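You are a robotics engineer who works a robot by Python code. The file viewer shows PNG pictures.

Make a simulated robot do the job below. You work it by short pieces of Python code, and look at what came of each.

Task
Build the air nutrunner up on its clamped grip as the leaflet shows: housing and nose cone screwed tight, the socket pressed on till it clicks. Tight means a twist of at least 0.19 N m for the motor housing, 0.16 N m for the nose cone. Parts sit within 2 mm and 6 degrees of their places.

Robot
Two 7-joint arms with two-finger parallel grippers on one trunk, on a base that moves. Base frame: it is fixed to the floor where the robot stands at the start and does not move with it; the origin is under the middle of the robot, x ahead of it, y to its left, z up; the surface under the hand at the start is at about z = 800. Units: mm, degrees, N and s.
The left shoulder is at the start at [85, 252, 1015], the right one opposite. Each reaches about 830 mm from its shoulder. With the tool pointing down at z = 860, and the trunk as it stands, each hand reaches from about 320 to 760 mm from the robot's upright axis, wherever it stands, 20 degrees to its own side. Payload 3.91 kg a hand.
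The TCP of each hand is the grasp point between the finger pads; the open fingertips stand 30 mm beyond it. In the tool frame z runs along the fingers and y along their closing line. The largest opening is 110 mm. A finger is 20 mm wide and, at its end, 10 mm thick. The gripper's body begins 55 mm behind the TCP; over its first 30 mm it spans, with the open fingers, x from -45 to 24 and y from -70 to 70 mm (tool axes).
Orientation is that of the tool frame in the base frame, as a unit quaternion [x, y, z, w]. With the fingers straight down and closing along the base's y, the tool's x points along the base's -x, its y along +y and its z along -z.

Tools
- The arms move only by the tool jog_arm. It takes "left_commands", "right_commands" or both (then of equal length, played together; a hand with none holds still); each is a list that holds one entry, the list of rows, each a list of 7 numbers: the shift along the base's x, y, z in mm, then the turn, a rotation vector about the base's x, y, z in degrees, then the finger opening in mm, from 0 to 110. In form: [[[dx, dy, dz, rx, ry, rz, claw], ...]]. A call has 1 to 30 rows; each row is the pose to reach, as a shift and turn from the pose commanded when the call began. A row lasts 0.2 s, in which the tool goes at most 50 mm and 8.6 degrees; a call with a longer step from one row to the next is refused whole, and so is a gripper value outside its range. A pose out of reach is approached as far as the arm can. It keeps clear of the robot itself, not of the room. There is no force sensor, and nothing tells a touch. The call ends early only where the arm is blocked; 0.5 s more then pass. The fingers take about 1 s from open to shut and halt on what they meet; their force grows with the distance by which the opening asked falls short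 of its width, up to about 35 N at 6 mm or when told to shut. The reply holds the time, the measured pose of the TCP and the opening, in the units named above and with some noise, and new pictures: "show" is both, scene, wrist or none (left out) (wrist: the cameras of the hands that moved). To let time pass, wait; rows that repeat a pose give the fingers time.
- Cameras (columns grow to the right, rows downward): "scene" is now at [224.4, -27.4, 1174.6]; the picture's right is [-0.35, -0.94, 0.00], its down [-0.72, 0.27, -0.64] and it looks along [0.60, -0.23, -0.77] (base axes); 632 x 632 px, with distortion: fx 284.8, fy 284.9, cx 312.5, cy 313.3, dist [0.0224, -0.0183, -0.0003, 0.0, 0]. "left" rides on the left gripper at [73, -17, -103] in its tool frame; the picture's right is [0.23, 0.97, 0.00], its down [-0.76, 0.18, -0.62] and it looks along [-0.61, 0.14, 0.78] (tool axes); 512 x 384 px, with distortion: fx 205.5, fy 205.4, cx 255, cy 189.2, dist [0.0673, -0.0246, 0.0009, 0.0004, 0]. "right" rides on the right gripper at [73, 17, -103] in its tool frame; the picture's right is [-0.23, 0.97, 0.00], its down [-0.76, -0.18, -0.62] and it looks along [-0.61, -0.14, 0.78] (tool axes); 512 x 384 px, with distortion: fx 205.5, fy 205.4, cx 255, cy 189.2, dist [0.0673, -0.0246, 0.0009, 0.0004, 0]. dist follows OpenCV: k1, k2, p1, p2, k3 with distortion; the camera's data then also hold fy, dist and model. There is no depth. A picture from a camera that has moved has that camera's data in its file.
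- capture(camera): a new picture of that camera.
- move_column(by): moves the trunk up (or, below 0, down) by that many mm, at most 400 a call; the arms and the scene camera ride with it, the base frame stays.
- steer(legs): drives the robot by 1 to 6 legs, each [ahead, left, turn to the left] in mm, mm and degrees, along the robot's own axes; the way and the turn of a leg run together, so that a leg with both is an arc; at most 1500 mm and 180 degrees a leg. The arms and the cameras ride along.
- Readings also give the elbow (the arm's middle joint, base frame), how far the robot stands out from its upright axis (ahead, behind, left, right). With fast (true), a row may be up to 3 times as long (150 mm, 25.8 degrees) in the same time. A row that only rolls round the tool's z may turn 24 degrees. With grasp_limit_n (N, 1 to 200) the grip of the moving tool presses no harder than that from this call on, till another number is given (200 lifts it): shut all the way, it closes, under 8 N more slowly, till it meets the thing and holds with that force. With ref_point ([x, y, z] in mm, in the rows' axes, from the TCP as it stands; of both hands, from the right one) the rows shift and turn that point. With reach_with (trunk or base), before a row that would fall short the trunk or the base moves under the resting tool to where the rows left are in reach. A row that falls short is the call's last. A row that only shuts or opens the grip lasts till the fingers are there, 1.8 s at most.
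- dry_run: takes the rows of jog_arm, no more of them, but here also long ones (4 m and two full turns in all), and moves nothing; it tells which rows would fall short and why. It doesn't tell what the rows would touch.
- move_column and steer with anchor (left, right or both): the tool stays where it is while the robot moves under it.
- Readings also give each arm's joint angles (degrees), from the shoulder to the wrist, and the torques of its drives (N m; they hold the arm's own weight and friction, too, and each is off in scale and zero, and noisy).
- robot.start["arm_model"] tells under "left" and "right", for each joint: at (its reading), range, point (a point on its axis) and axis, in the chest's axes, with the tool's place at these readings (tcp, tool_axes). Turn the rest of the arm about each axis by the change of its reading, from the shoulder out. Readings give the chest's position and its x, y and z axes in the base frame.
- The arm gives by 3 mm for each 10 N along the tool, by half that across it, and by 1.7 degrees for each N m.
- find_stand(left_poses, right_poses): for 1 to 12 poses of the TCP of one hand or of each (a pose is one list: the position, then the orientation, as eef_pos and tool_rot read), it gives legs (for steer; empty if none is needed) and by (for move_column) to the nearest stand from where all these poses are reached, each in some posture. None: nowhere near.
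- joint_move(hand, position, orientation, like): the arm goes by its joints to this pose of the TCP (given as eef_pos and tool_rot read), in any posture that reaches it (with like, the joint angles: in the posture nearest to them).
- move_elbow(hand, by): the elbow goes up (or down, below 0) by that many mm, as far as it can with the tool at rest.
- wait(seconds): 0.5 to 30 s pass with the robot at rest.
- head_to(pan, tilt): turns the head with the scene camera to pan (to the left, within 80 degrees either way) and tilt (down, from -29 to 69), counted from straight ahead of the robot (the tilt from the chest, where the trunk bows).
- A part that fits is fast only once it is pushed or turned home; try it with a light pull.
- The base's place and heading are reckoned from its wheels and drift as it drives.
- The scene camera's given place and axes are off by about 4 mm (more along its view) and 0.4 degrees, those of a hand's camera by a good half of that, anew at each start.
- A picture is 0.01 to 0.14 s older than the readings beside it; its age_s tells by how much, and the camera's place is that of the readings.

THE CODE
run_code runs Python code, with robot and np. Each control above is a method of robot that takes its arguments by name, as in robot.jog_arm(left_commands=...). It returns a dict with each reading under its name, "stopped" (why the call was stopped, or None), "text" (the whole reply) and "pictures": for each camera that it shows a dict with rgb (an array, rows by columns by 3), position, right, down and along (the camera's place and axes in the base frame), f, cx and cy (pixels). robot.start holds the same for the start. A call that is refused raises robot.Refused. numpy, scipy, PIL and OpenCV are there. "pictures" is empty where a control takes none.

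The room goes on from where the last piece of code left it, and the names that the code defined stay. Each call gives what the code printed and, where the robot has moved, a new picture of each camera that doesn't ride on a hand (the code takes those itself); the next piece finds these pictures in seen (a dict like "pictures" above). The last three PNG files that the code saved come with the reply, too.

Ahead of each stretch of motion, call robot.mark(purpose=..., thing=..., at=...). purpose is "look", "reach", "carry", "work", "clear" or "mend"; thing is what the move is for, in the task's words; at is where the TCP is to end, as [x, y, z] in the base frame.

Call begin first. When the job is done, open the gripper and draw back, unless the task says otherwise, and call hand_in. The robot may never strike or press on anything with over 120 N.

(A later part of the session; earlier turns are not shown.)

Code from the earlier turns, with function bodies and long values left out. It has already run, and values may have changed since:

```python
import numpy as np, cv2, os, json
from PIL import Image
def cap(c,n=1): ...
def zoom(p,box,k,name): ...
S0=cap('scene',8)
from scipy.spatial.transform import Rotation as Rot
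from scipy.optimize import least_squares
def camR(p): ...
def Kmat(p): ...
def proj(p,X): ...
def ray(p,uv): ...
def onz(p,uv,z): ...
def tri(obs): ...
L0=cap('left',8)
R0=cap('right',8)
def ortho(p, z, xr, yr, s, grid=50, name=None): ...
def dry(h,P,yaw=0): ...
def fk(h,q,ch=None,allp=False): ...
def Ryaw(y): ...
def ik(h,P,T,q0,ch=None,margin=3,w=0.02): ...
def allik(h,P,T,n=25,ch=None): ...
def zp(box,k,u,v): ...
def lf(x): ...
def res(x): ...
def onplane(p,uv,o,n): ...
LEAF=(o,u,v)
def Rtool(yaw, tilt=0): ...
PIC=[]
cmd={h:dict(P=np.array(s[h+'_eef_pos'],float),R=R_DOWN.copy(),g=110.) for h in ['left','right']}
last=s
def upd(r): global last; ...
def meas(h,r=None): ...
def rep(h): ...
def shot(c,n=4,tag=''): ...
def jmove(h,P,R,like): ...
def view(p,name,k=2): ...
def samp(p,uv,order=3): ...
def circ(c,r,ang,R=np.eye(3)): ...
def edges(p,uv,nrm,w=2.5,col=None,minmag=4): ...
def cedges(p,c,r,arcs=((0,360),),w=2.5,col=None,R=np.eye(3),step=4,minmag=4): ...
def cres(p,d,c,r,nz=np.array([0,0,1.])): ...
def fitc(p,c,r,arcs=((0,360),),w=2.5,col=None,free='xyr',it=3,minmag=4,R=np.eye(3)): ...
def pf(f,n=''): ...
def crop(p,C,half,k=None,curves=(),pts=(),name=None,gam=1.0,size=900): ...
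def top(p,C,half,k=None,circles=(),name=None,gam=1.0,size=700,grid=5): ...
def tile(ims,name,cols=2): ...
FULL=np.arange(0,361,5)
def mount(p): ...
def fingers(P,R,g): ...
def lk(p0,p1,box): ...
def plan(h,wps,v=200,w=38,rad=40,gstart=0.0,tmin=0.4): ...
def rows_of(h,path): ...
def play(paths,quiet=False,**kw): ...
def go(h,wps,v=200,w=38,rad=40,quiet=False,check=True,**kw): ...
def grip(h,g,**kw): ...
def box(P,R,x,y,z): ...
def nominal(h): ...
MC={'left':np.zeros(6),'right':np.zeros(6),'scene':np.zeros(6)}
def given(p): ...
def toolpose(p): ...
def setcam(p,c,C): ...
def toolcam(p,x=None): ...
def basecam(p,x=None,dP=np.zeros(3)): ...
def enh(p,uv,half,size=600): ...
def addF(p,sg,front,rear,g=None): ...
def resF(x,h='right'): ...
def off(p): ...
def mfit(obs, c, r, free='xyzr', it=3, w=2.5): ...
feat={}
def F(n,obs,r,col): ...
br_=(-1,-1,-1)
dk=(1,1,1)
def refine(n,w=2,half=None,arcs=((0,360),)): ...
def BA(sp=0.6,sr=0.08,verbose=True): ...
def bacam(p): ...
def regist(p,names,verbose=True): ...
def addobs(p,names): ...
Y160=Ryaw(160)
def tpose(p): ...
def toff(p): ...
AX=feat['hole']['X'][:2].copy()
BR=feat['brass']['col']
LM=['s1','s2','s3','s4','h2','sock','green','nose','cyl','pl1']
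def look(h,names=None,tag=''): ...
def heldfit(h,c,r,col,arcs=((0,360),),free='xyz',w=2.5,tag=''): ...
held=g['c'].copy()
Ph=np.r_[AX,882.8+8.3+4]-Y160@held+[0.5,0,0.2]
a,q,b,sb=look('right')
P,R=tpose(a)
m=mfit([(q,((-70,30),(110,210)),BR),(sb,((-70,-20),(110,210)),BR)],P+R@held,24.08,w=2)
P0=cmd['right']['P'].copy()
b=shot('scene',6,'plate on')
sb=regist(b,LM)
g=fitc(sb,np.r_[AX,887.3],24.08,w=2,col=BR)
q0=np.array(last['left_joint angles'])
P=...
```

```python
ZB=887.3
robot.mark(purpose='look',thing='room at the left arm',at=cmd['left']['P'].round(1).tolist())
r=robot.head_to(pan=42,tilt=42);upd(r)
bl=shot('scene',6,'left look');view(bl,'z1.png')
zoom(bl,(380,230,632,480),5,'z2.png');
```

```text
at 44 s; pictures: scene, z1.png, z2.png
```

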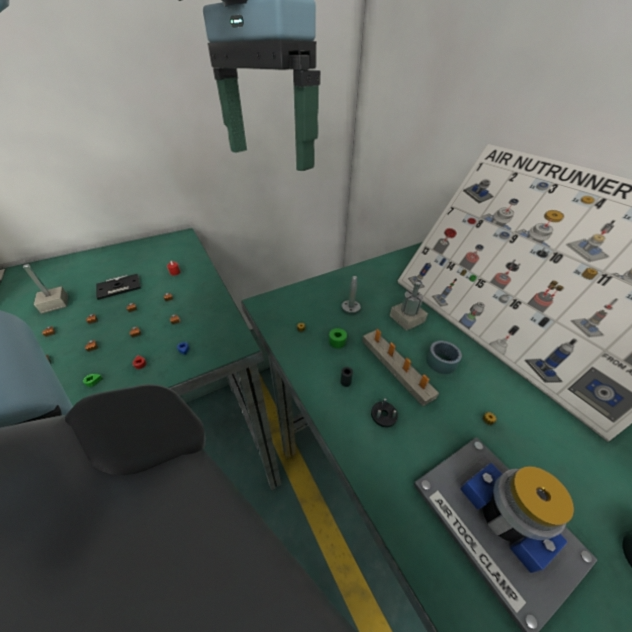

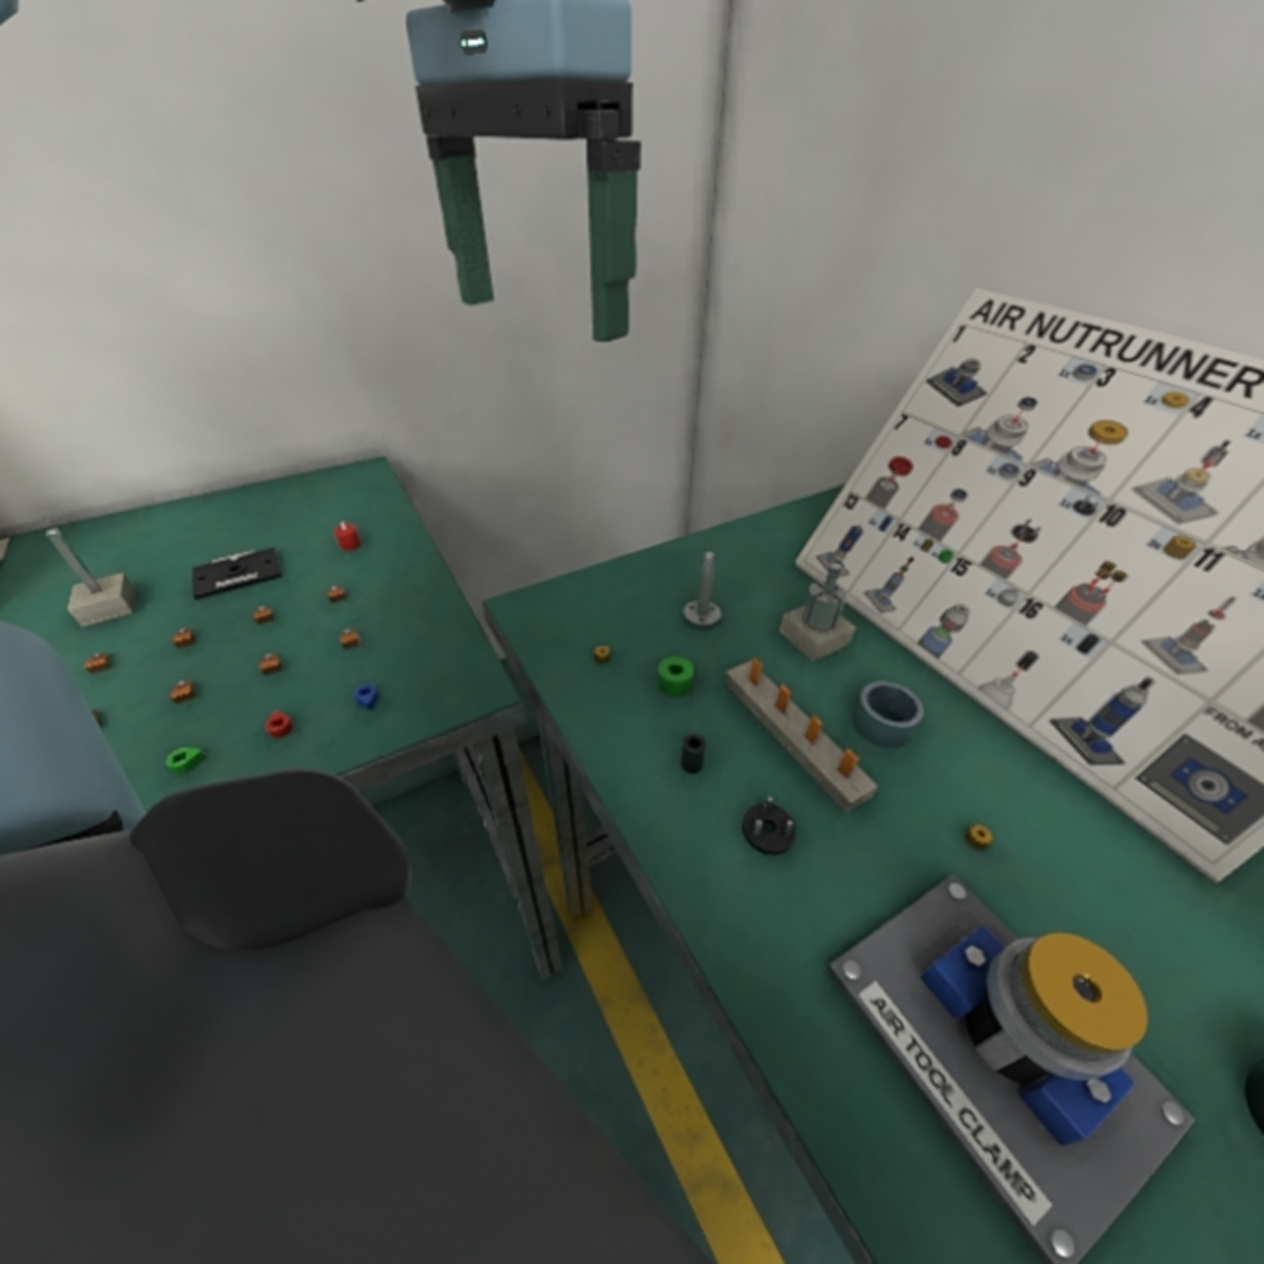

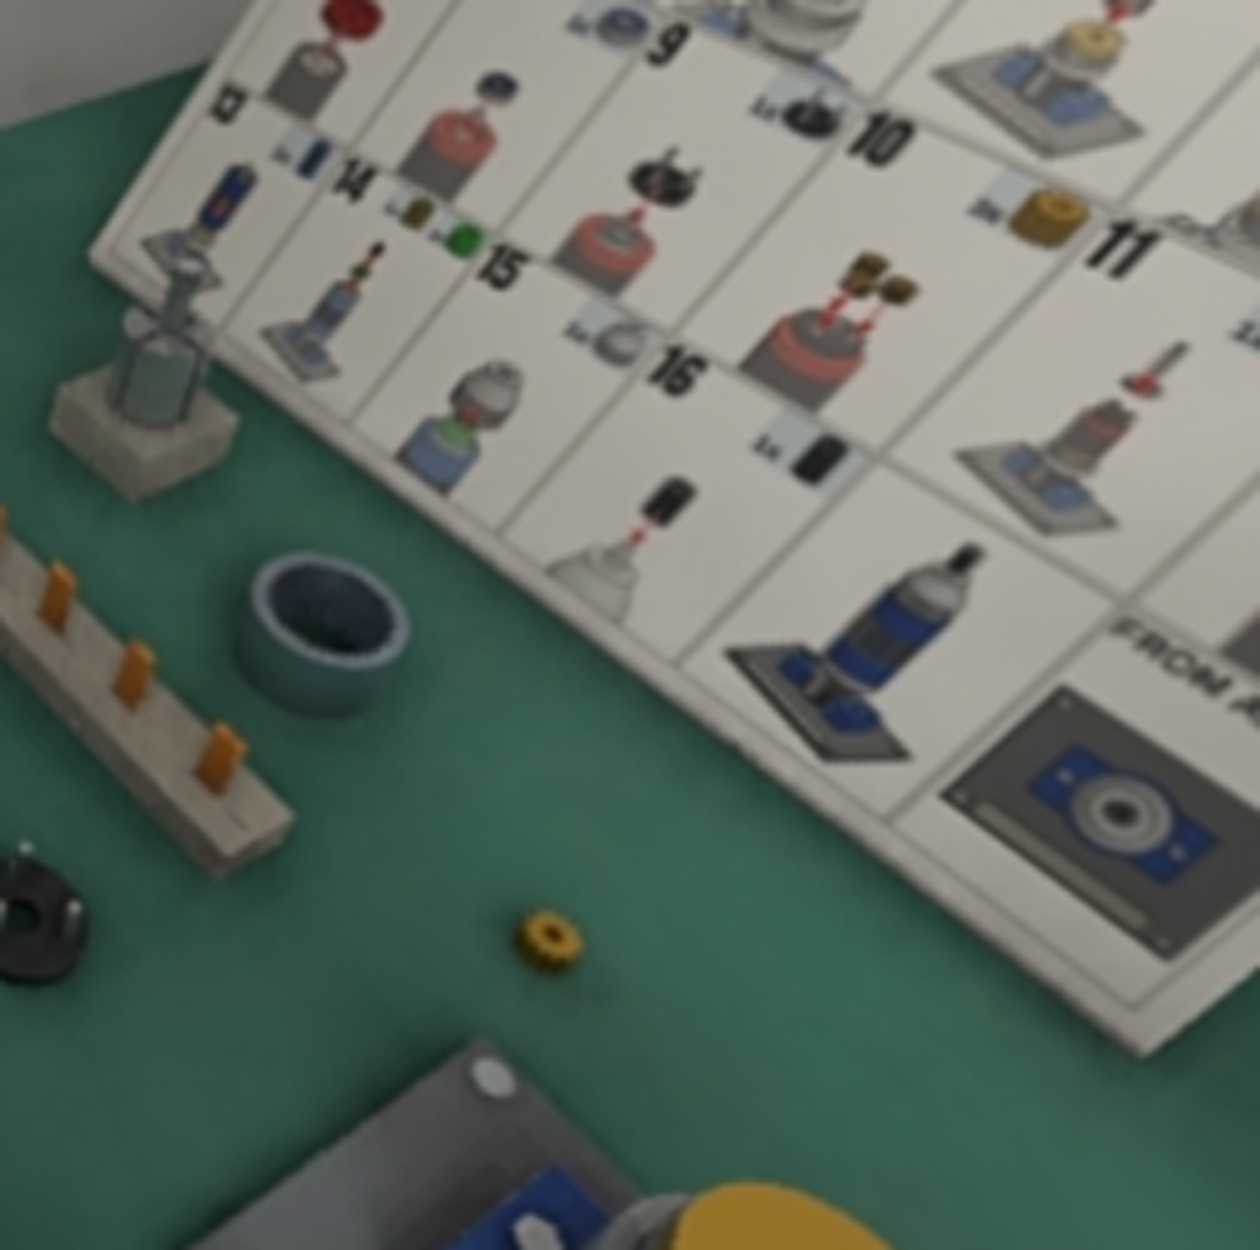

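```python
sl=regist(bl,LM)
print('rod base',onz(sl,(50,295),820),'far',onz(sl,(0,275),800))
X=onz(sl,(50,295),820);d=ray(sl,(27,267))[0];t=np.linalg.norm(X[:2]-sl['position'][:2])/np.linalg.norm(d[:2]);print('rod top',sl['position']+d*t)
r0=bacam(R0);s0=bacam(S0);l0=bacam(L0)
print('shaft top',*tri([(r0,np.array([437.2,170.6])),(s0,np.array([71.6,273.3]))]))
print('body top',*tri([(r0,np.array([426.6,163.6])),(s0,np.array([80.8,286.8]))]))
print('spindle top',*tri([(r0,np.array([504.6,134.4])),(l0,np.array([207.6,151])),(sl,np.array([354.3,277.2]))]))
zoom(bl,(380,260,450,340),12,'z1.png');
```

```text
regist scene [-0.18 -1.06 -0.46 -0.03  0.01 -0.05] {'s1': 0.08, 's2': 0.02, 's3': 0.17, 's4': 0.04, 'h2': 0.02, 'sock': 0.03, 'green': 0.09, 'pl1': 0.07}
rod base [203.32 762.52 820.  ] far [143.29 979.57 800.  ]
rod top [201.28 762.47 888.39]
shaft top [646.91 190.8  887.81] [array([-1.7 , -0.45]), array([-2.18, -0.74])]
body top [653.9  196.11 854.1 ] [array([-0.41, -0.1 ]), array([-0.54, -0.16])]
spindle top [603.74 296.35 875.49] [array([0.04, 0.68]), array([ 0.15, -0.58]), array([0.01, 0.06])]
at 44 s; pictures: z1.png
```

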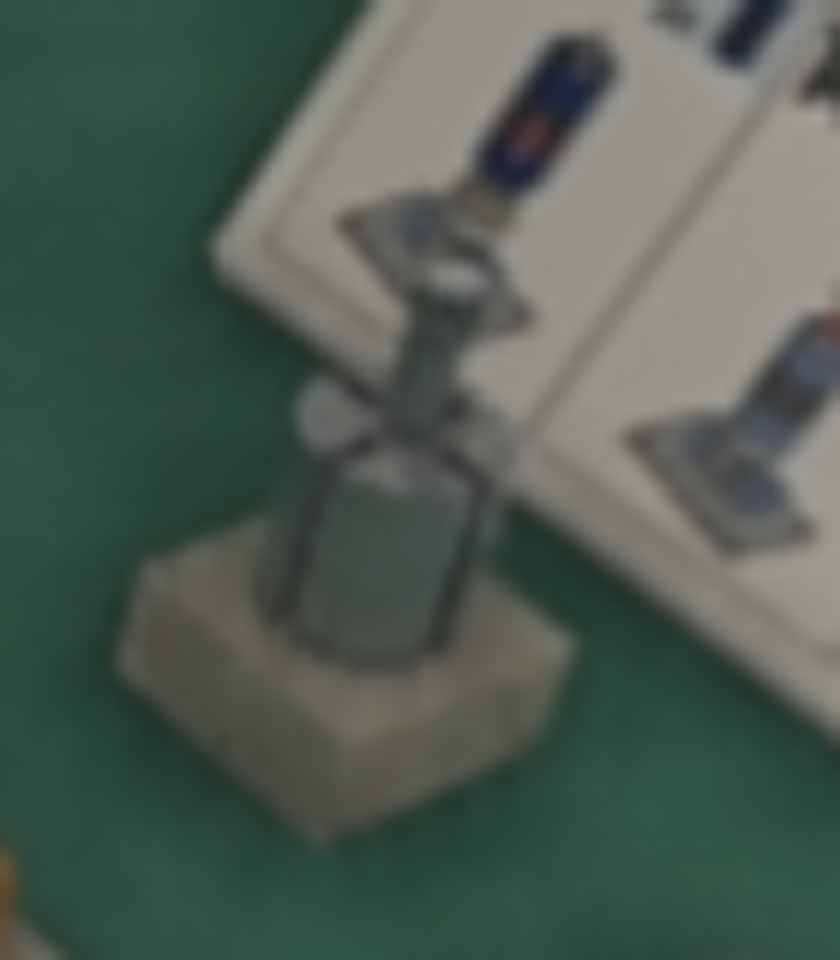

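```python
P=np.array([632,200,990.]);Y71=Ryaw(71)
qq,e=ik('left',P,Y71,np.array([143,33,-89,73,-75,100,-50.]));print(qq,e)
robot.mark(purpose='reach',thing='rotor',at=[654,196,866])
r=jmove('left',P,Y71,qq)
l1=shot('left',6,'above rotor');view(l1,'z1.png')
q=basecam(l1);crop(q,np.array([654,196,854.]),35,size=800,name='z2.png');
```

```text
[142.27  25.72 -91.11  64.57 -78.47 102.46 -69.03] 0.005187861147621597
left t 50.9 pos [632.7 202.1 988.5] err [ 0.7  2.1 -1.5] rot err [-0.16  0.03  0.04] open 110.1 stopped None
   q [141.8, 25.7, -89.4, 64.2, -79.5, 103.4, -68.8] tau [20.58, -0.68, 7.58, -0.98, -0.04, 0.15, -0.01] chest [68.7, 0.1, 1023.1] [-3.2, 0.6, 0.3]
at 51 s; pictures: scene, z1.png, z2.png
```

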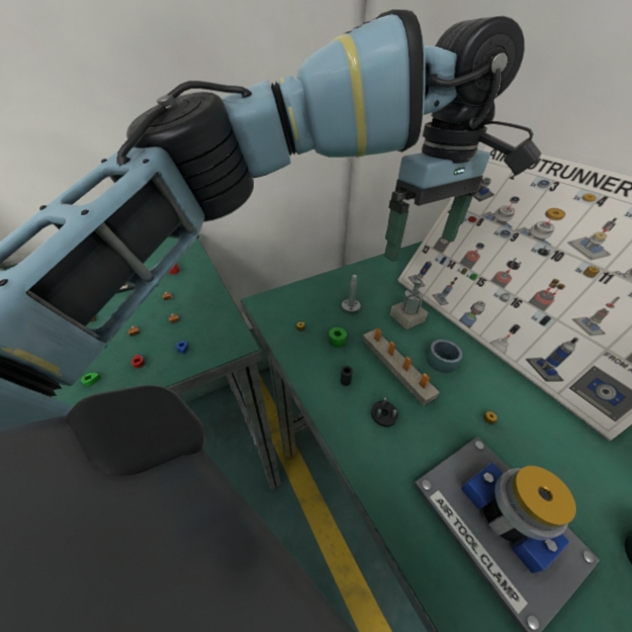

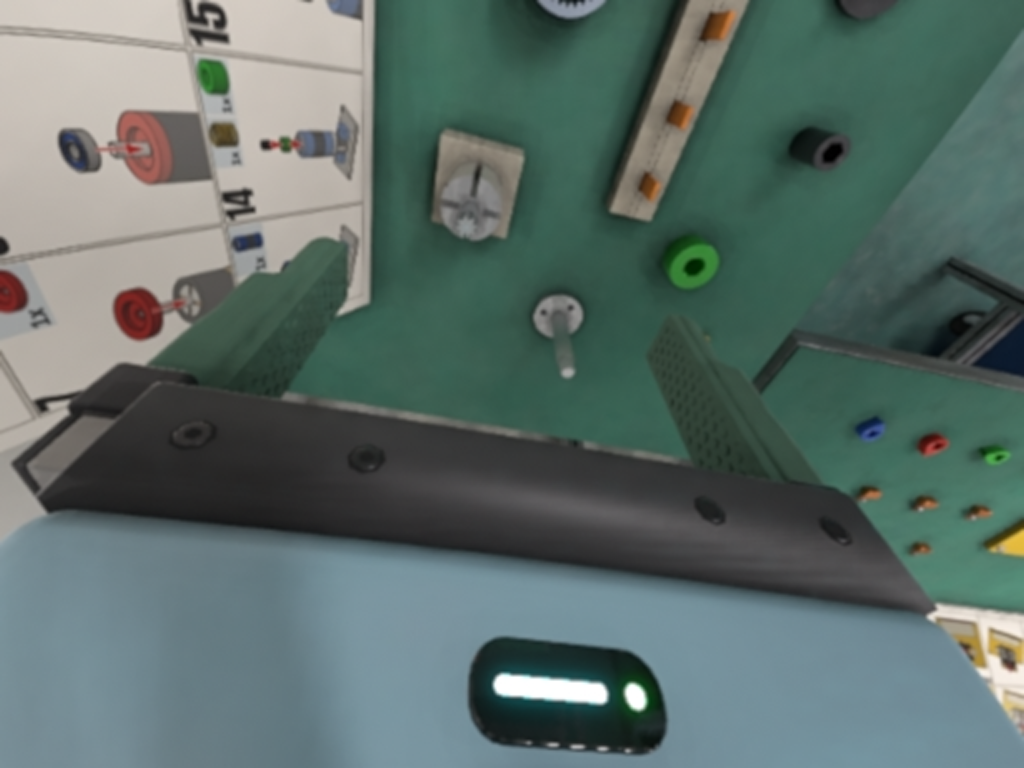

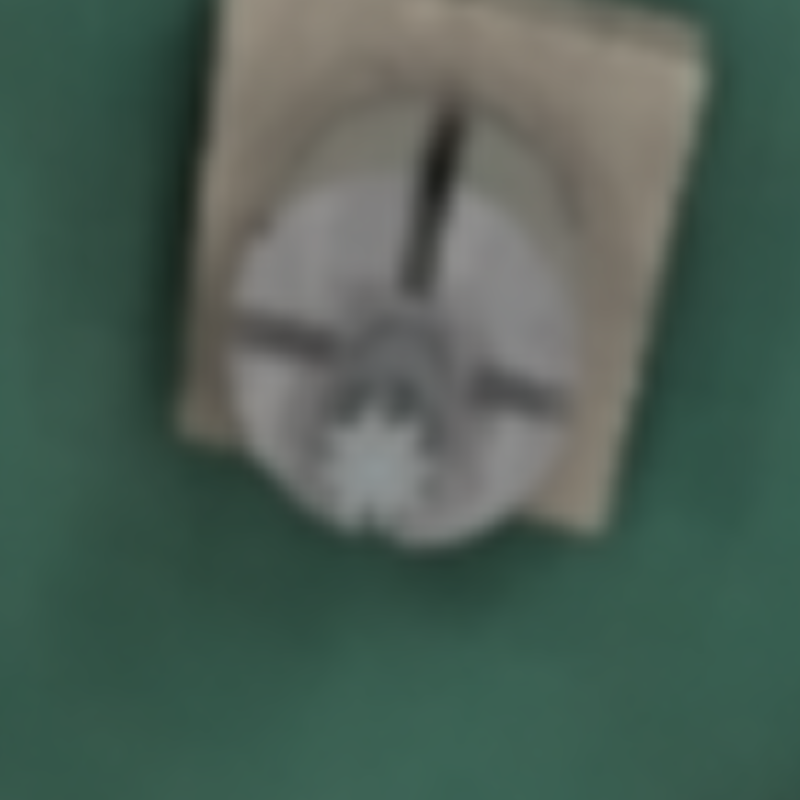

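```python
g=fitc(q,[654,196,854],16.5,w=3,col=br_,arcs=((20,130),));pf(g)
print(onz(q,(235.5,104.5),854))
go('left',[([653,196,925],Y71,50),([654,196,895],Y71,50)],v=140)
l2=shot('left',8,'hover rotor');view(l2,'z1.png')
ims=[]
for p in (L0,l1,l2):
    qq=toolcam(p,np.zeros(6))
    for sg in(-1,1): ims.append(enh(qq,np.array([0,sg*(p['open']/2+3),25]),25,500))
tile(ims,'z2.png',2)
def leafview(q,u0,u1,v0,v1,k,name):
    o,u,v=LEAF;U,V=np.meshgrid(np.arange(u1,u0,-1/k),np.arange(v1,v0,-1/k))
    uv=proj(q,o+U[...,None]*u+V[...,None]*v).astype(np.float32)
    im=cv2.remap(q['rgb'],uv[...,0],uv[...,1],cv2.INTER_CUBIC)
    if name: Image.fromarray(im).save(name)
    return im
tile([leafview(basecam(p),190,400,-5,170,4.5,None) for p in(l1,l2)],'z3.png')
```

```text
c [653.13 192.38 854.  ] r 17.55 rms 0.34 med 0.10 n 28
[652.78 193.36 854.  ]
NOTE ["left joints allow a turn about the tool's z of: [100.0, -240.0]"]
left t 52.4 pos [653.4 195.8 894.1] err [-0.6 -0.2 -0.9] rot err [-0.19 -0.13 -0.06] open 50.3 stopped None
   q [133.1, 25.0, -91.5, 63.8, -84.2, 94.7, -70.1] tau [20.85, -1.2, 7.72, -0.19, -0.05, 0.13, 0.11] chest [68.7, 0.1, 1023.1] [-3.2, 0.6, 0.3]
at 52 s; pictures: scene, z1.png, z2.png, z3.png
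```

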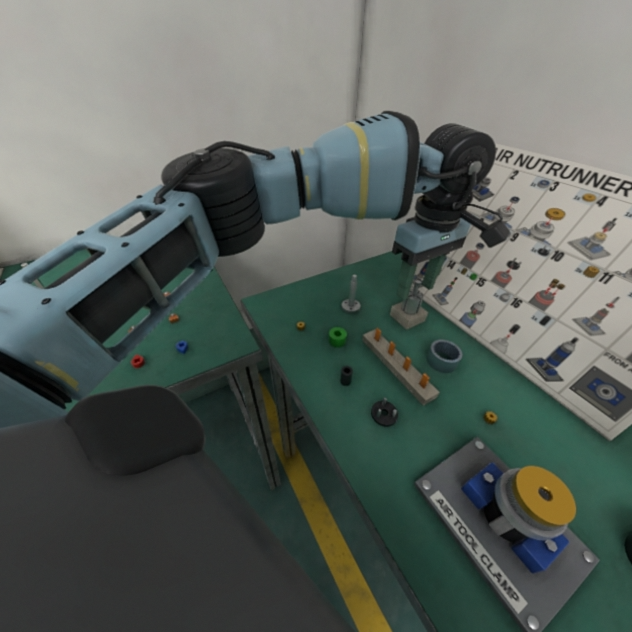

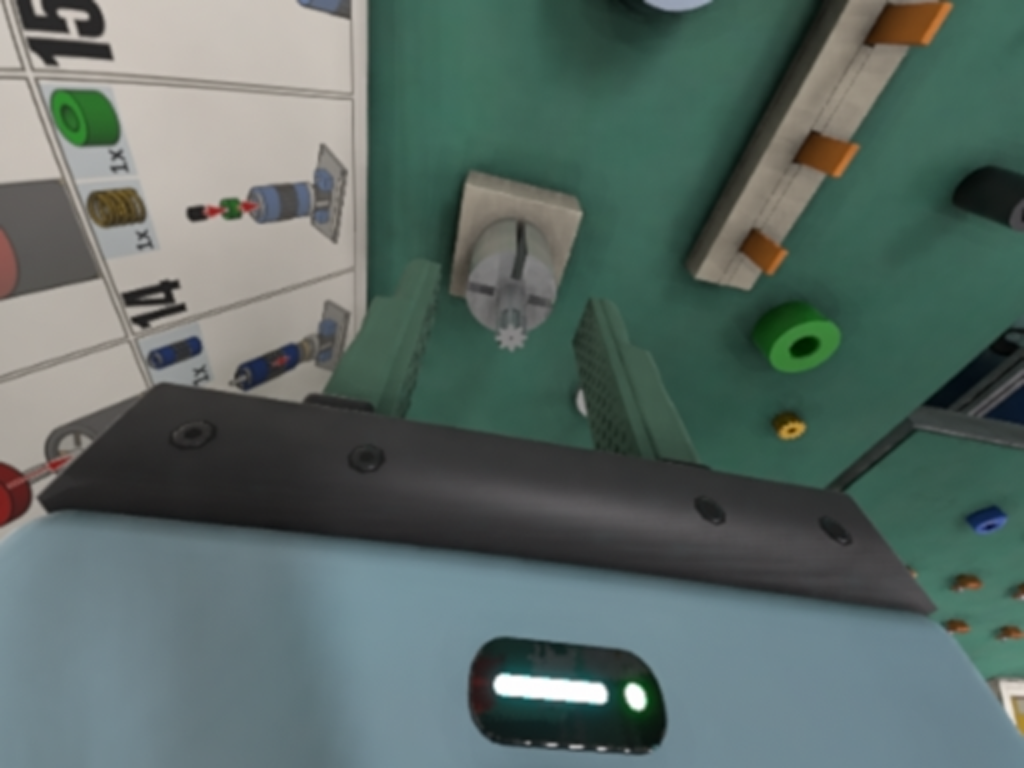

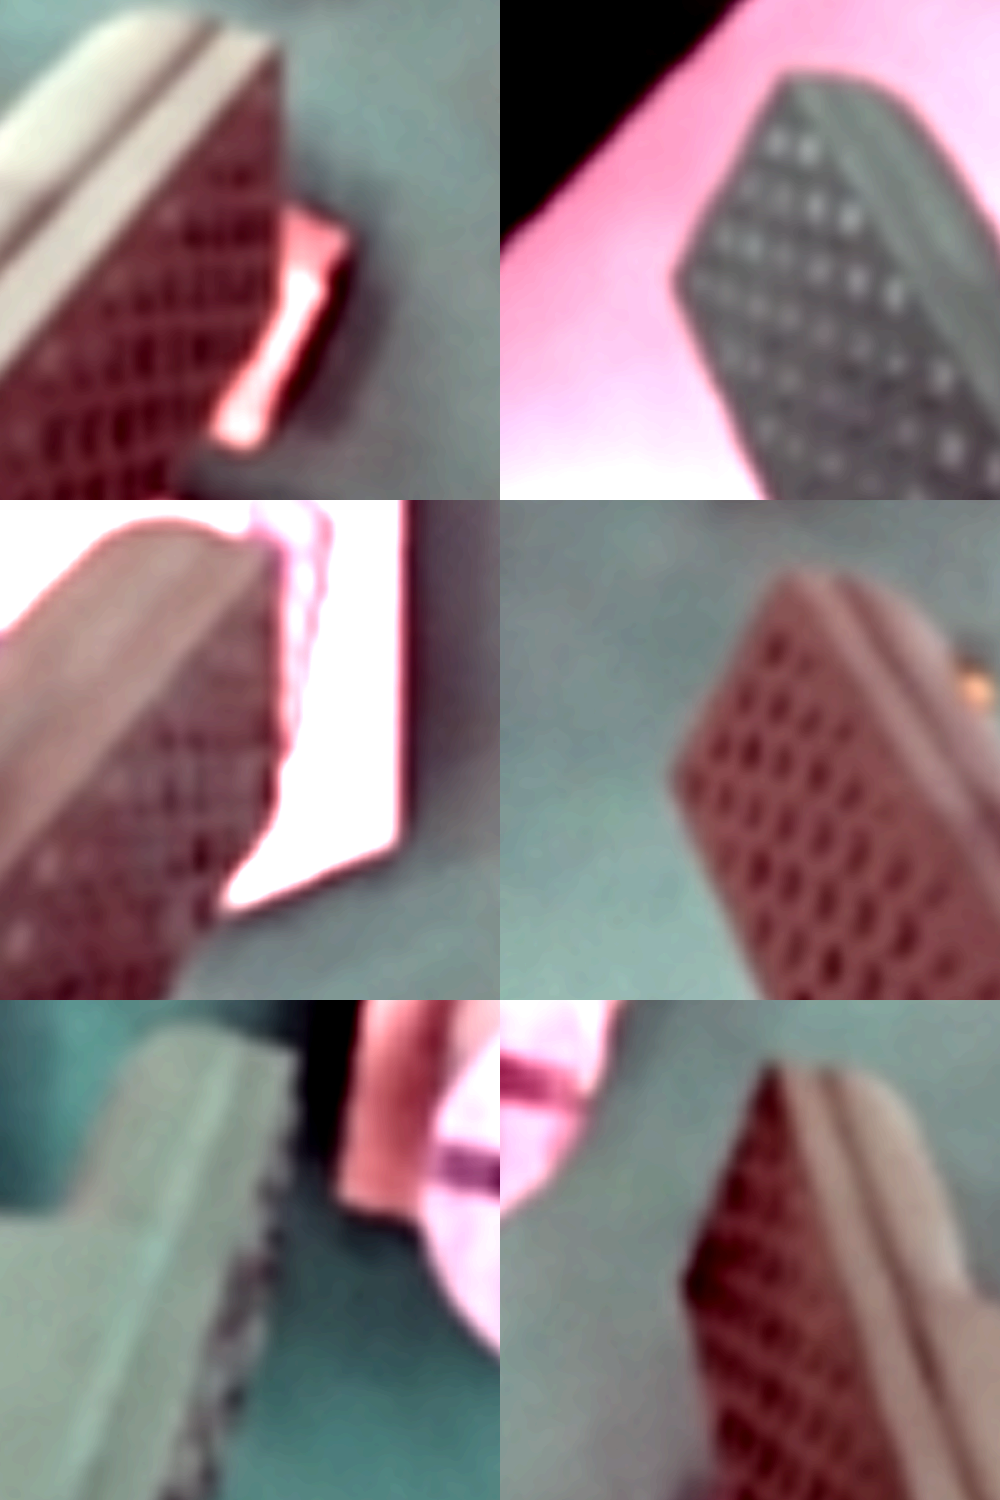

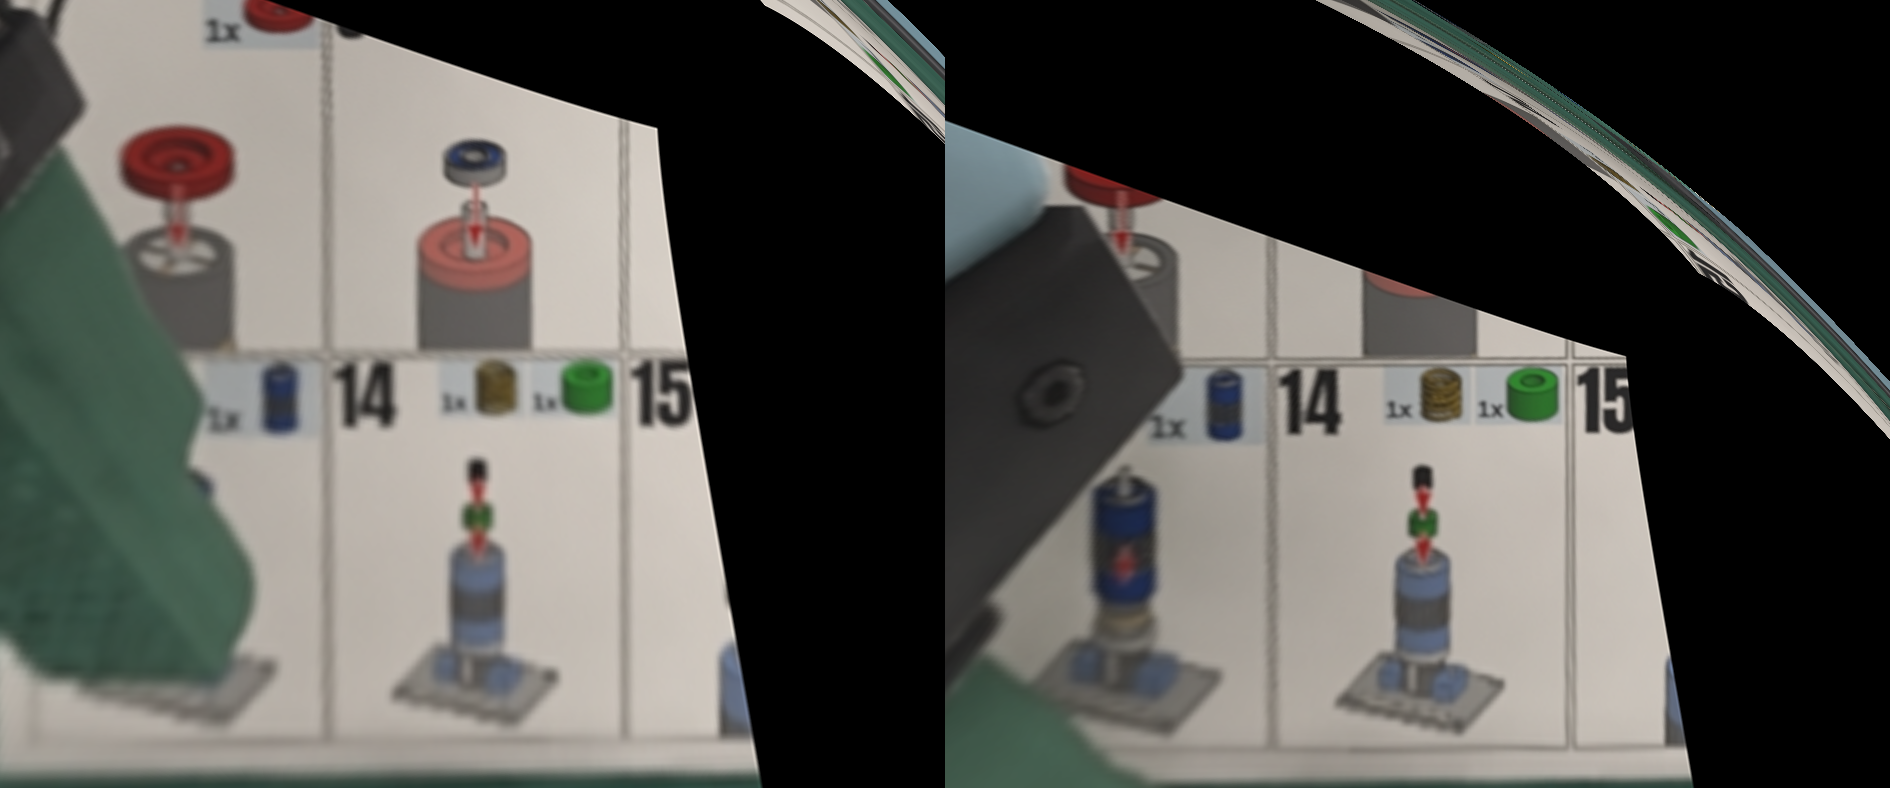

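```python
addF(L0,-1,(283,48),(282,303));addF(L0,1,(286,70),(168,280))
addF(l1,-1,(282,46),None);addF(l1,1,(286,66),(166,278))
addF(l2,-1,(297,50),None);addF(l2,1,(272,57),(180,285))
F('pl3',[(L0,(239,81.7)),(bl,(300.6,325.6)),(l2,(395,214.3))],2.7,dk)
ims=refine('pl3',half=15)
for p in(l1,l2):
    for n in('green','sock'):
        f=feat[n];q=basecam(p);uv=proj(q,f['X'])
        if uv[0]<500:
            g=fitc(q,f['X'],f['r'],w=3.5,col=f['col']);f['obs'].append((p,proj(q,g['c'])));pf(g,n);ims.append(crop(q,g['c'],20,size=200,curves=[circ(g['c'],g['r'],FULL)]))
addobs(bl,LM)
tile(ims,'z1.png',6)
BA()
q=bacam(l2);q1=bacam(l1)
tile([crop(q,np.array([653,194,860.]),45,size=800),top(q,[653,194,854],28,size=800)],'z2.png')
```

```text
pl3 [488.8  330.28 809.98] [[-0.5, -0.8], [0.1, 0.3], [-1.2, 1.2]]
green c [509.95 256.82 818.17] r 6.36 rms 0.21 med 0.14 n 90
sock c [450.5  192.91 826.6 ] r 4.81 rms 0.17 med 0.12 n 90
green c [506.91 257.85 818.17] r 6.60 rms 0.16 med 0.07 n 90
right [-1.48 -0.91  1.21 -0.09 -0.    0.05] sd [0.34 0.2  0.37 0.06 0.1  0.06]
left [-3.27  0.6   2.24 -0.09 -0.26 -0.01] sd [0.46 0.32 0.41 0.1  0.15 0.08]
scene [ 1.42 -3.08  4.72  0.08 -0.19  0.02] sd [0.59 0.89 0.62 0.11 0.07 0.07]
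finger [0.88 9.55]
s1 [483.81   4.82 810.85] sd [0.3 0.3 0.6] [0.08 0.02 0.27 0.06 0.06 0.04 0.1  0.07 0.04]
s2 [ 441.28 -119.87  811.  ] sd [0.3 0.3 0.6] [0.04 0.16 0.46 0.24 0.12 0.21 0.05]
s3 [395.24  35.01 810.53] sd [0.4 0.4 0.6] [0.11 0.11 0.1  0.1  0.14]
s4 [352.8  -89.88 810.36] sd [0.3 0.4 0.6] [0.11 0.58 0.2  0.19 0.01]
h2 [412.74 -77.23 837.23] sd [0.3 0.3 0.6] [0.11 0.06 0.1  0.05 0.08 0.02]
hole [423.91 -44.38 874.62] sd [0.3 0.3 0.6] [0.13 0.04 0.17]
brg [ 659.99 -181.06  807.45] sd [0.5 0.4 0.8] [0.12 0.03 0.01 0.03]
green [511.45 258.07 818.89] sd [0.4 0.5 0.6] [0.09 0.12 0.01 0.02 0.04 0.23 0.15 0.07]
sock [452.84 194.7  827.35] sd [0.4 0.4 0.6] [0.05 0.09 0.03 0.14 0.01 0.04 0.13 0.1 ]
pl1 [537.1    5.87 809.46] sd [0.4 0.4 0.7] [0.06 0.03 0.06 0.06]
nose [ 315.69 -262.96  844.86] sd [0.4 0.7 1.1] [0.12 0.06 0.05]
cyl [ 488.22 -178.79  835.6 ] sd [0.3 0.4 0.6] [0.08 0.25 0.16 0.26]
red [ 647.07 -306.12  810.18] sd [2.1 1.5 2.3] [0.15 0.12]
brgA [424.12 -43.86 883.12] sd [0.4 0.4 0.6] [0.02 0.03]
pl2 [ 578.58 -356.17  808.56] sd [0.6 0.6 0.7] [0.01 0.04]
brass0 [ 537.46 -546.22  807.35] sd [0.6 0.6 0.8] [0.15 0.04 0.04]
pl3 [491.2  329.58 809.57] sd [0.5 0.6 0.8] [0.05 0.12 0.08]
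0 scene [ 0.44  0.27  0.14  0.   -0.03  0.  ] 
1 left [-0.1  -0.02 -0.09  0.01  0.02  0.02] [ 0.46  2.51 -1.32]
2 right [ 0.09 -0.28  0.22 -0.04 -0.04  0.06] [ 0.11 -0.04  1.72]
3 right [-0.16 -0.12 -0.6  -0.05 -0.   -0.03] [ 0.63 -1.34  0.3 ]
6 right [-0.81  0.08  0.64  0.06  0.05  0.05] [0.11 0.01 0.33]
9 right [-0.03  0.15 -0.57  0.   -0.03  0.02] [ 0.29 -0.63  1.17]
15 right [ 0.46 -0.45  0.43 -0.02 -0.02 -0.02] [-0.43 -0.94  1.85]
16 scene [ 0.38 -0.01  0.03  0.02 -0.03  0.02] 
17 right [-0.59 -0.31  0.02 -0.02  0.03  0.02] [-1.23 -1.17  2.62]
29 scene [ 0.01 -0.98 -0.22 -0.07  0.   -0.03] 
30 left [-0.55  0.88  0.09  0.07  0.04 -0.01] [ 0.03  4.97 -1.33]
31 left [ 0.82  0.84 -0.12  0.02 -0.05 -0.05] [ 0.84  2.74 -0.97]
at 52 s; pictures: z1.png, z2.png
```

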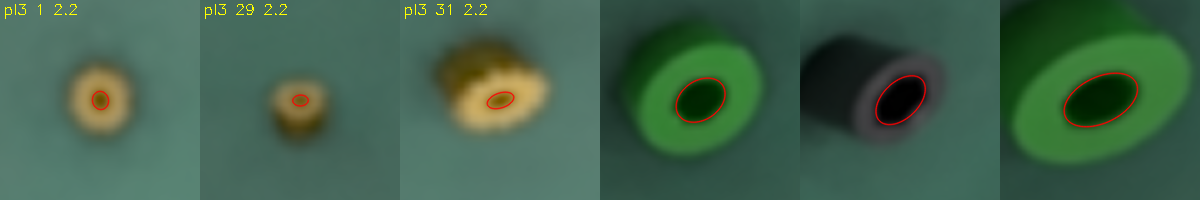

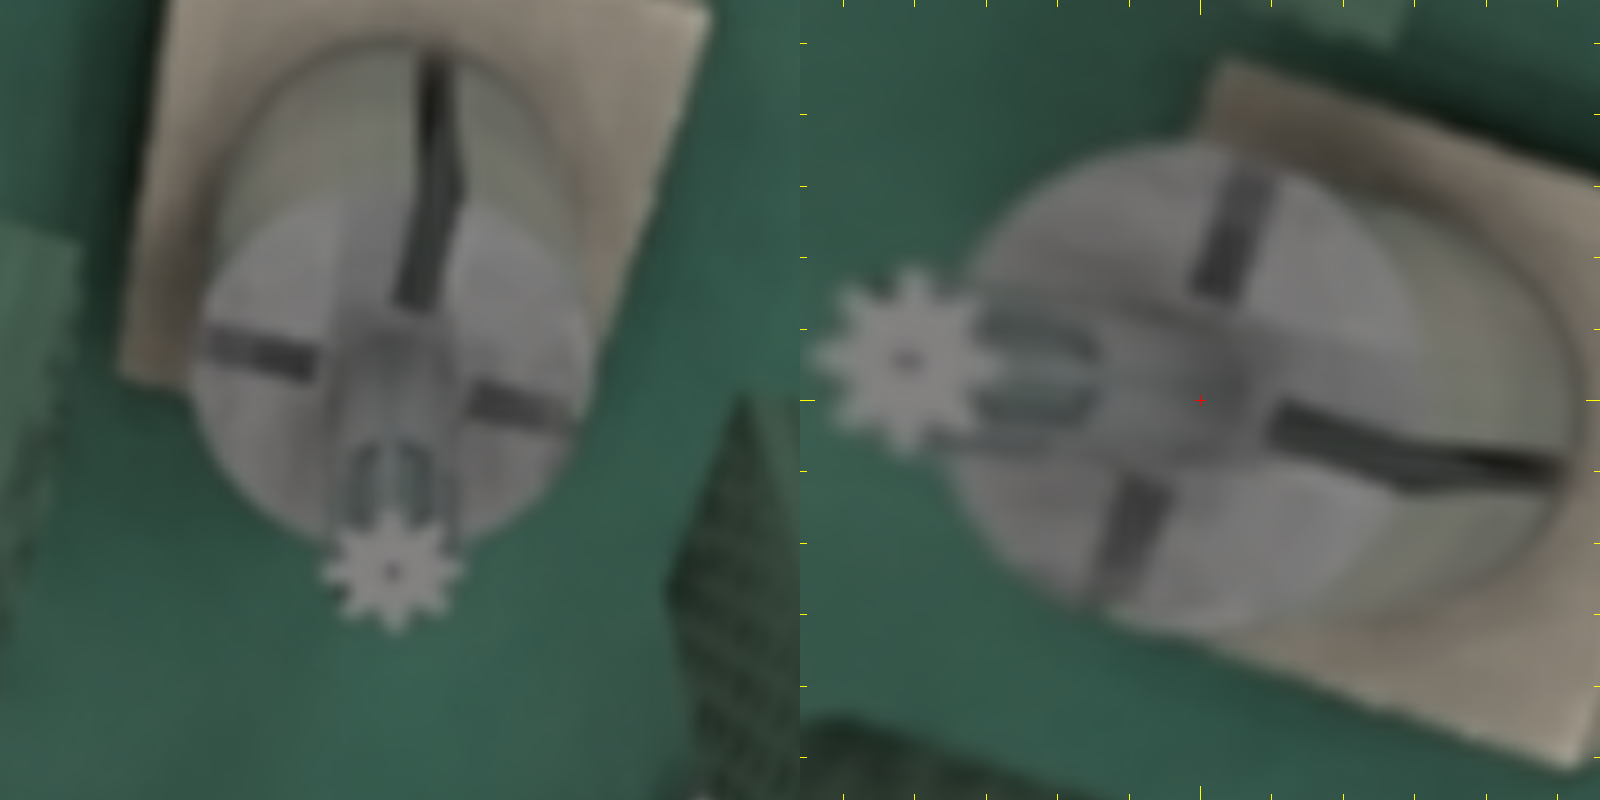

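```python
BH={'left':np.zeros(3),'right':np.zeros(3)}
def kh(h): return np.mean([p['eef'][0]-toolpose(p)[0] for p in PIC if p['cam']==h],0)
def dprior(p,K=None):
    if p['cam']=='scene': return np.zeros(3)
    k=kh(p['cam']) if K is None else K[p['cam']]
    T=toolpose(p)[0];L=[T+k,p['eef'][0]]
    if np.linalg.norm(p['cmd']['P']-(L[0]+L[1])/2)<2.2: L.append(p['cmd']['P'])
    return np.mean(L,0)-T
def BA(sp=0.45,sr=0.08,verbose=True):
    names=list(feat);pics=sorted({p['id'] for f in feat.values() for p,_ in f['obs']});pi={k:i for i,k in enumerate(pics)}
    cams=['right','left','scene'];K={h:kh(h) for h in BH};D0={k:dprior(PIC[k],K) for k in pics}
    def un(x): return {c:x[6*i:6*i+6] for i,c in enumerate(cams)},x[18:20],{'right':x[20:23],'left':x[23:26],'scene':np.zeros(3)},x[26:26+3*len(names)].reshape(-1,3),x[26+3*len(names):].reshape(-1,6)
    def camof(p,mc,bh,d):
        q=basecam(p,mc[p['cam']],d[pi[p['id']],:3]+D0[p['id']]+bh[p['cam']]);return setcam(q,q['position'],camR(q)@Rot.from_rotvec(d[pi[p['id']],3:],degrees=True).as_matrix().T)
    grp={k:[(i,uv) for i,n in enumerate(names) for p,uv in feat[n]['obs'] if p['id']==k] for k in pics}
    def res(x,parts=False):
        mc,fp,bh,X,d=un(x)
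        E={k:proj(camof(PIC[k],mc,bh,d),X[[i for i,_ in grp[k]]])-np.array([uv for _,uv in grp[k]]) for k in pics}
        if parts: return E
        rr=[np.concatenate([e.ravel() for e in E.values()])/0.17,resF(np.r_[mc['right'],fp])/0.3,resF(np.r_[mc['left'],fp],'left')/0.3]
        return np.concatenate(rr+[mc['right']/[2,2,2,.25,.25,.25],mc['left']/[2,2,2,.25,.25,.25],mc['scene']/[3,3,6,.4,.4,.4],[fp[0]/1.5,(fp[1]-10)/0.5],bh['right']/0.5,bh['left']/1.5,(d/[sp,sp,sp,sr,sr,sr]).ravel()])
    x0=np.concatenate([MC[c] for c in cams]+[[0.8,9.5],BH['right'],BH['left']]+[feat[n]['X'] for n in names]+[np.zeros(6*len(pics))])
    o=least_squares(res,x0,loss='soft_l1',f_scale=2,max_nfev=15);mc,fp,bh,X,d=un(o.x)
    sd=np.sqrt(np.diag(np.linalg.inv(o.jac.T@o.jac)));smc,_,_,sX,_=un(sd)
    for c in cams: MC[c]=mc[c].copy();print(c,mc[c],'sd',smc[c],'bias',bh[c])
    for h in BH: BH[h]=bh[h].copy()
    E=res(o.x,True)
    for i,n in enumerate(names):
        feat[n]['X']=X[i].copy()
        if verbose: print(n,X[i],np.round([np.linalg.norm(E[k][j]) for k in pics for j,(ii,_) in enumerate(grp[k]) if ii==i],2))
    for k in pics:
        PIC[k]['d']=d[pi[k]]+np.r_[D0[k]+bh[PIC[k]['cam']],0,0,0]
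        if verbose: print(k,PIC[k]['cam'],d[pi[k]])
def d0(p): return np.r_[dprior(p)+(BH[p['cam']] if p['cam']!='scene' else 0),0,0,0]
def bacam(p):
    d=p['d'] if 'd' in p else d0(p);q=basecam(p,None,d[:3]);return setcam(q,q['position'],camR(q)@Rot.from_rotvec(d[3:],degrees=True).as_matrix().T)
def tpose(p):
    P,R=toolpose(p);d=p['d'] if 'd' in p else d0(p);return P+d[:3],Rot.from_rotvec(d[3:],degrees=True).as_matrix()@R
def regist(p,names,verbose=True):
    p.pop('d',None);q=bacam(p);ob=[];D=d0(p)
    for n in names:
        f=feat[n]
        try: g=fitc(q,f['X'],f['r'],w=2.5,col=f['col'],free='xyr')
        except Exception as e: continue
        if g['n']>70 and abs(g['r']-f['r'])<1.2 and np.linalg.norm(g['c']-f['X'])<3 and g['med']<0.25: ob.append((n,f['X'],proj(q,g['c'])))
    def rs(d):
        p['d']=D+d;c=bacam(p);return np.concatenate([(proj(c,X)-uv)/0.15 for n,X,uv in ob]+[d/[.5,.5,.5,.08,.08,.08]])
    o=least_squares(rs,np.zeros(6),loss='soft_l1',f_scale=2);p['d']=D+o.x;p['ob']=ob
    if verbose: print('regist',p['cam'],o.x,{n:round(float(np.linalg.norm(o.fun[2*i:2*i+2])*0.15),2) for i,(n,_,_) in enumerate(ob)})
    return bacam(p)
q=bacam(l2);q1=bacam(l1)
u_,k_,n_=proj(q,np.array([653,194,860.])),800/90,800
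dot=u_+(np.array([393,571])-400)/k_
BA()
q=bacam(l2);q1=bacam(l1)
m=mfit([(q,((20,130),),br_),(q1,((20,130),),br_),(bacam(R0),((-60,130),),br_)],[654,195.5,854],17,w=2);pf(m,'rotor')
for z in(852,854,856):
    g=fitc(q,[654,195.5,z],17,w=2,arcs=((10,50),(100,150)),col=br_);pf(g)
for z in(880,883,886,889): print(onz(q,dot,z),onz(q1,(233.2,111.5),z))
```

```text
right [-1.52 -1.04  1.3  -0.14 -0.    0.05] sd [0.31 0.19 0.34 0.06 0.09 0.06] bias [-0.15  0.07 -0.56]
left [-3.45  0.79  2.    0.02 -0.17 -0.05] sd [0.46 0.32 0.42 0.1  0.16 0.08] bias [-0.38 -0.77  0.17]
scene [ 1.34 -3.26  4.31  0.08 -0.19  0.01] sd [0.55 0.87 0.7  0.1  0.07 0.07] bias [0. 0. 0.]
s1 [483.91   4.97 810.82] [0.07 0.01 0.08 0.28 0.07 0.01 0.08 0.08 0.04]
s2 [ 441.29 -119.95  810.99] [0.22 0.06 0.47 0.12 0.07 0.21 0.04]
s3 [395.18  35.21 810.53] [0.11 0.1  0.11 0.11 0.15]
s4 [352.66 -89.85 810.37] [0.2  0.11 0.65 0.2  0.02]
h2 [412.69 -77.2  837.27] [0.11 0.11 0.08 0.07 0.1  0.01]
hole [423.88 -44.3  874.7 ] [0.19 0.13 0.06]
brg [ 660.3  -181.26  807.38] [0.05 0.13 0.06 0.01]
green [511.55 258.55 818.93] [0.03 0.05 0.08 0.03 0.04 0.07 0.15 0.07]
sock [452.95 195.25 827.23] [0.02 0.08 0.05 0.06 0.03 0.08 0.05 0.05]
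pl1 [537.25   6.   809.44] [0.06 0.04 0.06 0.06]
nose [ 315.48 -263.12  844.91] [0.07 0.11 0.05]
cyl [ 488.34 -178.95  835.49] [0.25 0.09 0.14 0.25]
red [ 647.12 -306.24  810.3 ] [0.11 0.18]
brgA [424.06 -43.76 883.24] [0.03 0.04]
pl2 [ 578.49 -356.16  808.83] [0.08 0.03]
brass0 [ 537.22 -546.46  807.55] [0.1  0.11 0.02]
pl3 [491.22 329.92 809.46] [0.09 0.05 0.05]
0 scene [ 0.19  0.19  0.17  0.01 -0.04  0.01]
1 left [ 0.07 -0.32  0.05 -0.08 -0.03 -0.03]
2 right [ 0.03 -0.21  0.   -0.07 -0.03  0.05]
3 right [-0.23  0.17 -0.23 -0.03  0.02 -0.03]
6 right [-0.28  0.    0.32  0.09  0.07  0.06]
9 right [-0.1   0.27 -0.43  0.02 -0.03  0.01]
15 right [ 0.41 -0.12  0.03 -0.01 -0.06 -0.05]
16 scene [ 0.14 -0.04  0.07  0.03 -0.04  0.03]
17 right [ 0.04 -0.04 -0.19 -0.03 -0.    0.01]
29 scene [-0.04 -0.37 -0.06 -0.1   0.01 -0.05]
30 left [-0.33 -0.17  0.05 -0.01  0.08  0.06]
31 left [ 0.06  0.09 -0.01  0.02 -0.01 -0.02]
rotor c [653.14 194.38 858.32] r 16.59 rms 0.31 med 0.09 n 89
 c [653.64 197.79 852.  ] r 17.17 rms 0.27 med 0.07 n 23
 c [653.53 196.78 854.  ] r 16.92 rms 0.26 med 0.08 n 23
 c [653.42 195.76 856.  ] r 16.68 rms 0.26 med 0.08 n 23
[653.5  198.78 880.  ] [653.32 194.97 880.  ]
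[653.3  196.85 883.  ] [652.91 194.03 883.  ]
[653.09 194.92 886.  ] [652.5  193.09 886.  ]
[652.89 192.99 889.  ] [652.09 192.15 889.  ]
at 52 s; pictures: none, as the robot has not moved
```

```python
AX=feat['hole']['X'][:2].copy();ZG=878.7;ZB=887.6;ZT=799.4
for z in(819,821,823): pf(fitc(q,[653.1,194.5,z],16.5,w=2,arcs=((-150,-70),),col=dk,free='xy'),'body foot')
Pg=np.array([653.1,194.5,868])-toff(l2);print(toff(l2))
go('left',[(Pg,Y71,44)],v=60,quiet=True)
grip('left',0,grasp_limit_n=30)
l3=shot('left',6,'grip rotor')
robot.mark(purpose='carry',thing='rotor',at=[424,-44,934])
go('left',[(Pg+[0,0,50],None)],v=60)
l4=shot('left',6,'lift rotor');b=shot('scene',6)
tile([crop(toolcam(p),np.array([0,0,15.]),48,size=700) for p in(l3,l4)],'z1.png')
sb=regist(b,LM);crop(sb,np.array([653,194.5,880.]),35,size=900,name='z2.png');
```

```text
body foot c [652.99 195.23 819.  ] r 16.50 rms 0.34 med 0.12 n 19
body foot c [652.97 194.61 821.  ] r 16.50 rms 0.32 med 0.11 n 19
body foot c [652.96 194.   823.  ] r 16.50 rms 0.31 med 0.11 n 19
[-0.84 -0.67 -0.53]
NOTE ["left joints allow a turn about the tool's z of: [100.0, -240.0]"]
NOTE ["left joints allow a turn about the tool's z of: [100.0, -240.0]"]
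left t 54.6 pos [654.1 196.8 868.5] err [ 0.16  1.63 -0.03] rot err [-0.19 -0.13 -0.06] open 32.5 stopped None
   q [130.8, 25.4, -92.1, 64.9, -85.4, 92.3, -69.6] tau [21.22, -0.52, 8.1, -0.08, 0.03, 0.16, 0.07] chest [68.7, 0.1, 1023.1] [-3.2, 0.6, 0.3]
NOTE ["left joints allow a turn about the tool's z of: [100.0, -240.0]"]
left t 56.3 pos [652.9 194.7 918.1] err [-1.04 -0.47 -0.43] rot err [-0.09 -0.07 -0.06] open 32.5 stopped None
   q [134.2, 24.3, -90.9, 62.3, -83.6, 96.5, -70.6] tau [22.53, -1.48, 8.44, -0.68, -0.03, 0.18, 0.03] chest [68.2, 0.0, 1029.1] [-3.2, 0.6, 0.3]
regist scene [-0.13 -0.49 -0.1  -0.09  0.   -0.03] {'s1': 0.1, 's2': 0.05, 's3': 0.12, 's4': 0.01, 'h2': 0.12, 'sock': 0.05, 'green': 0.1, 'pl1': 0.1}
at 56 s; pictures: scene, z1.png, z2.png
```

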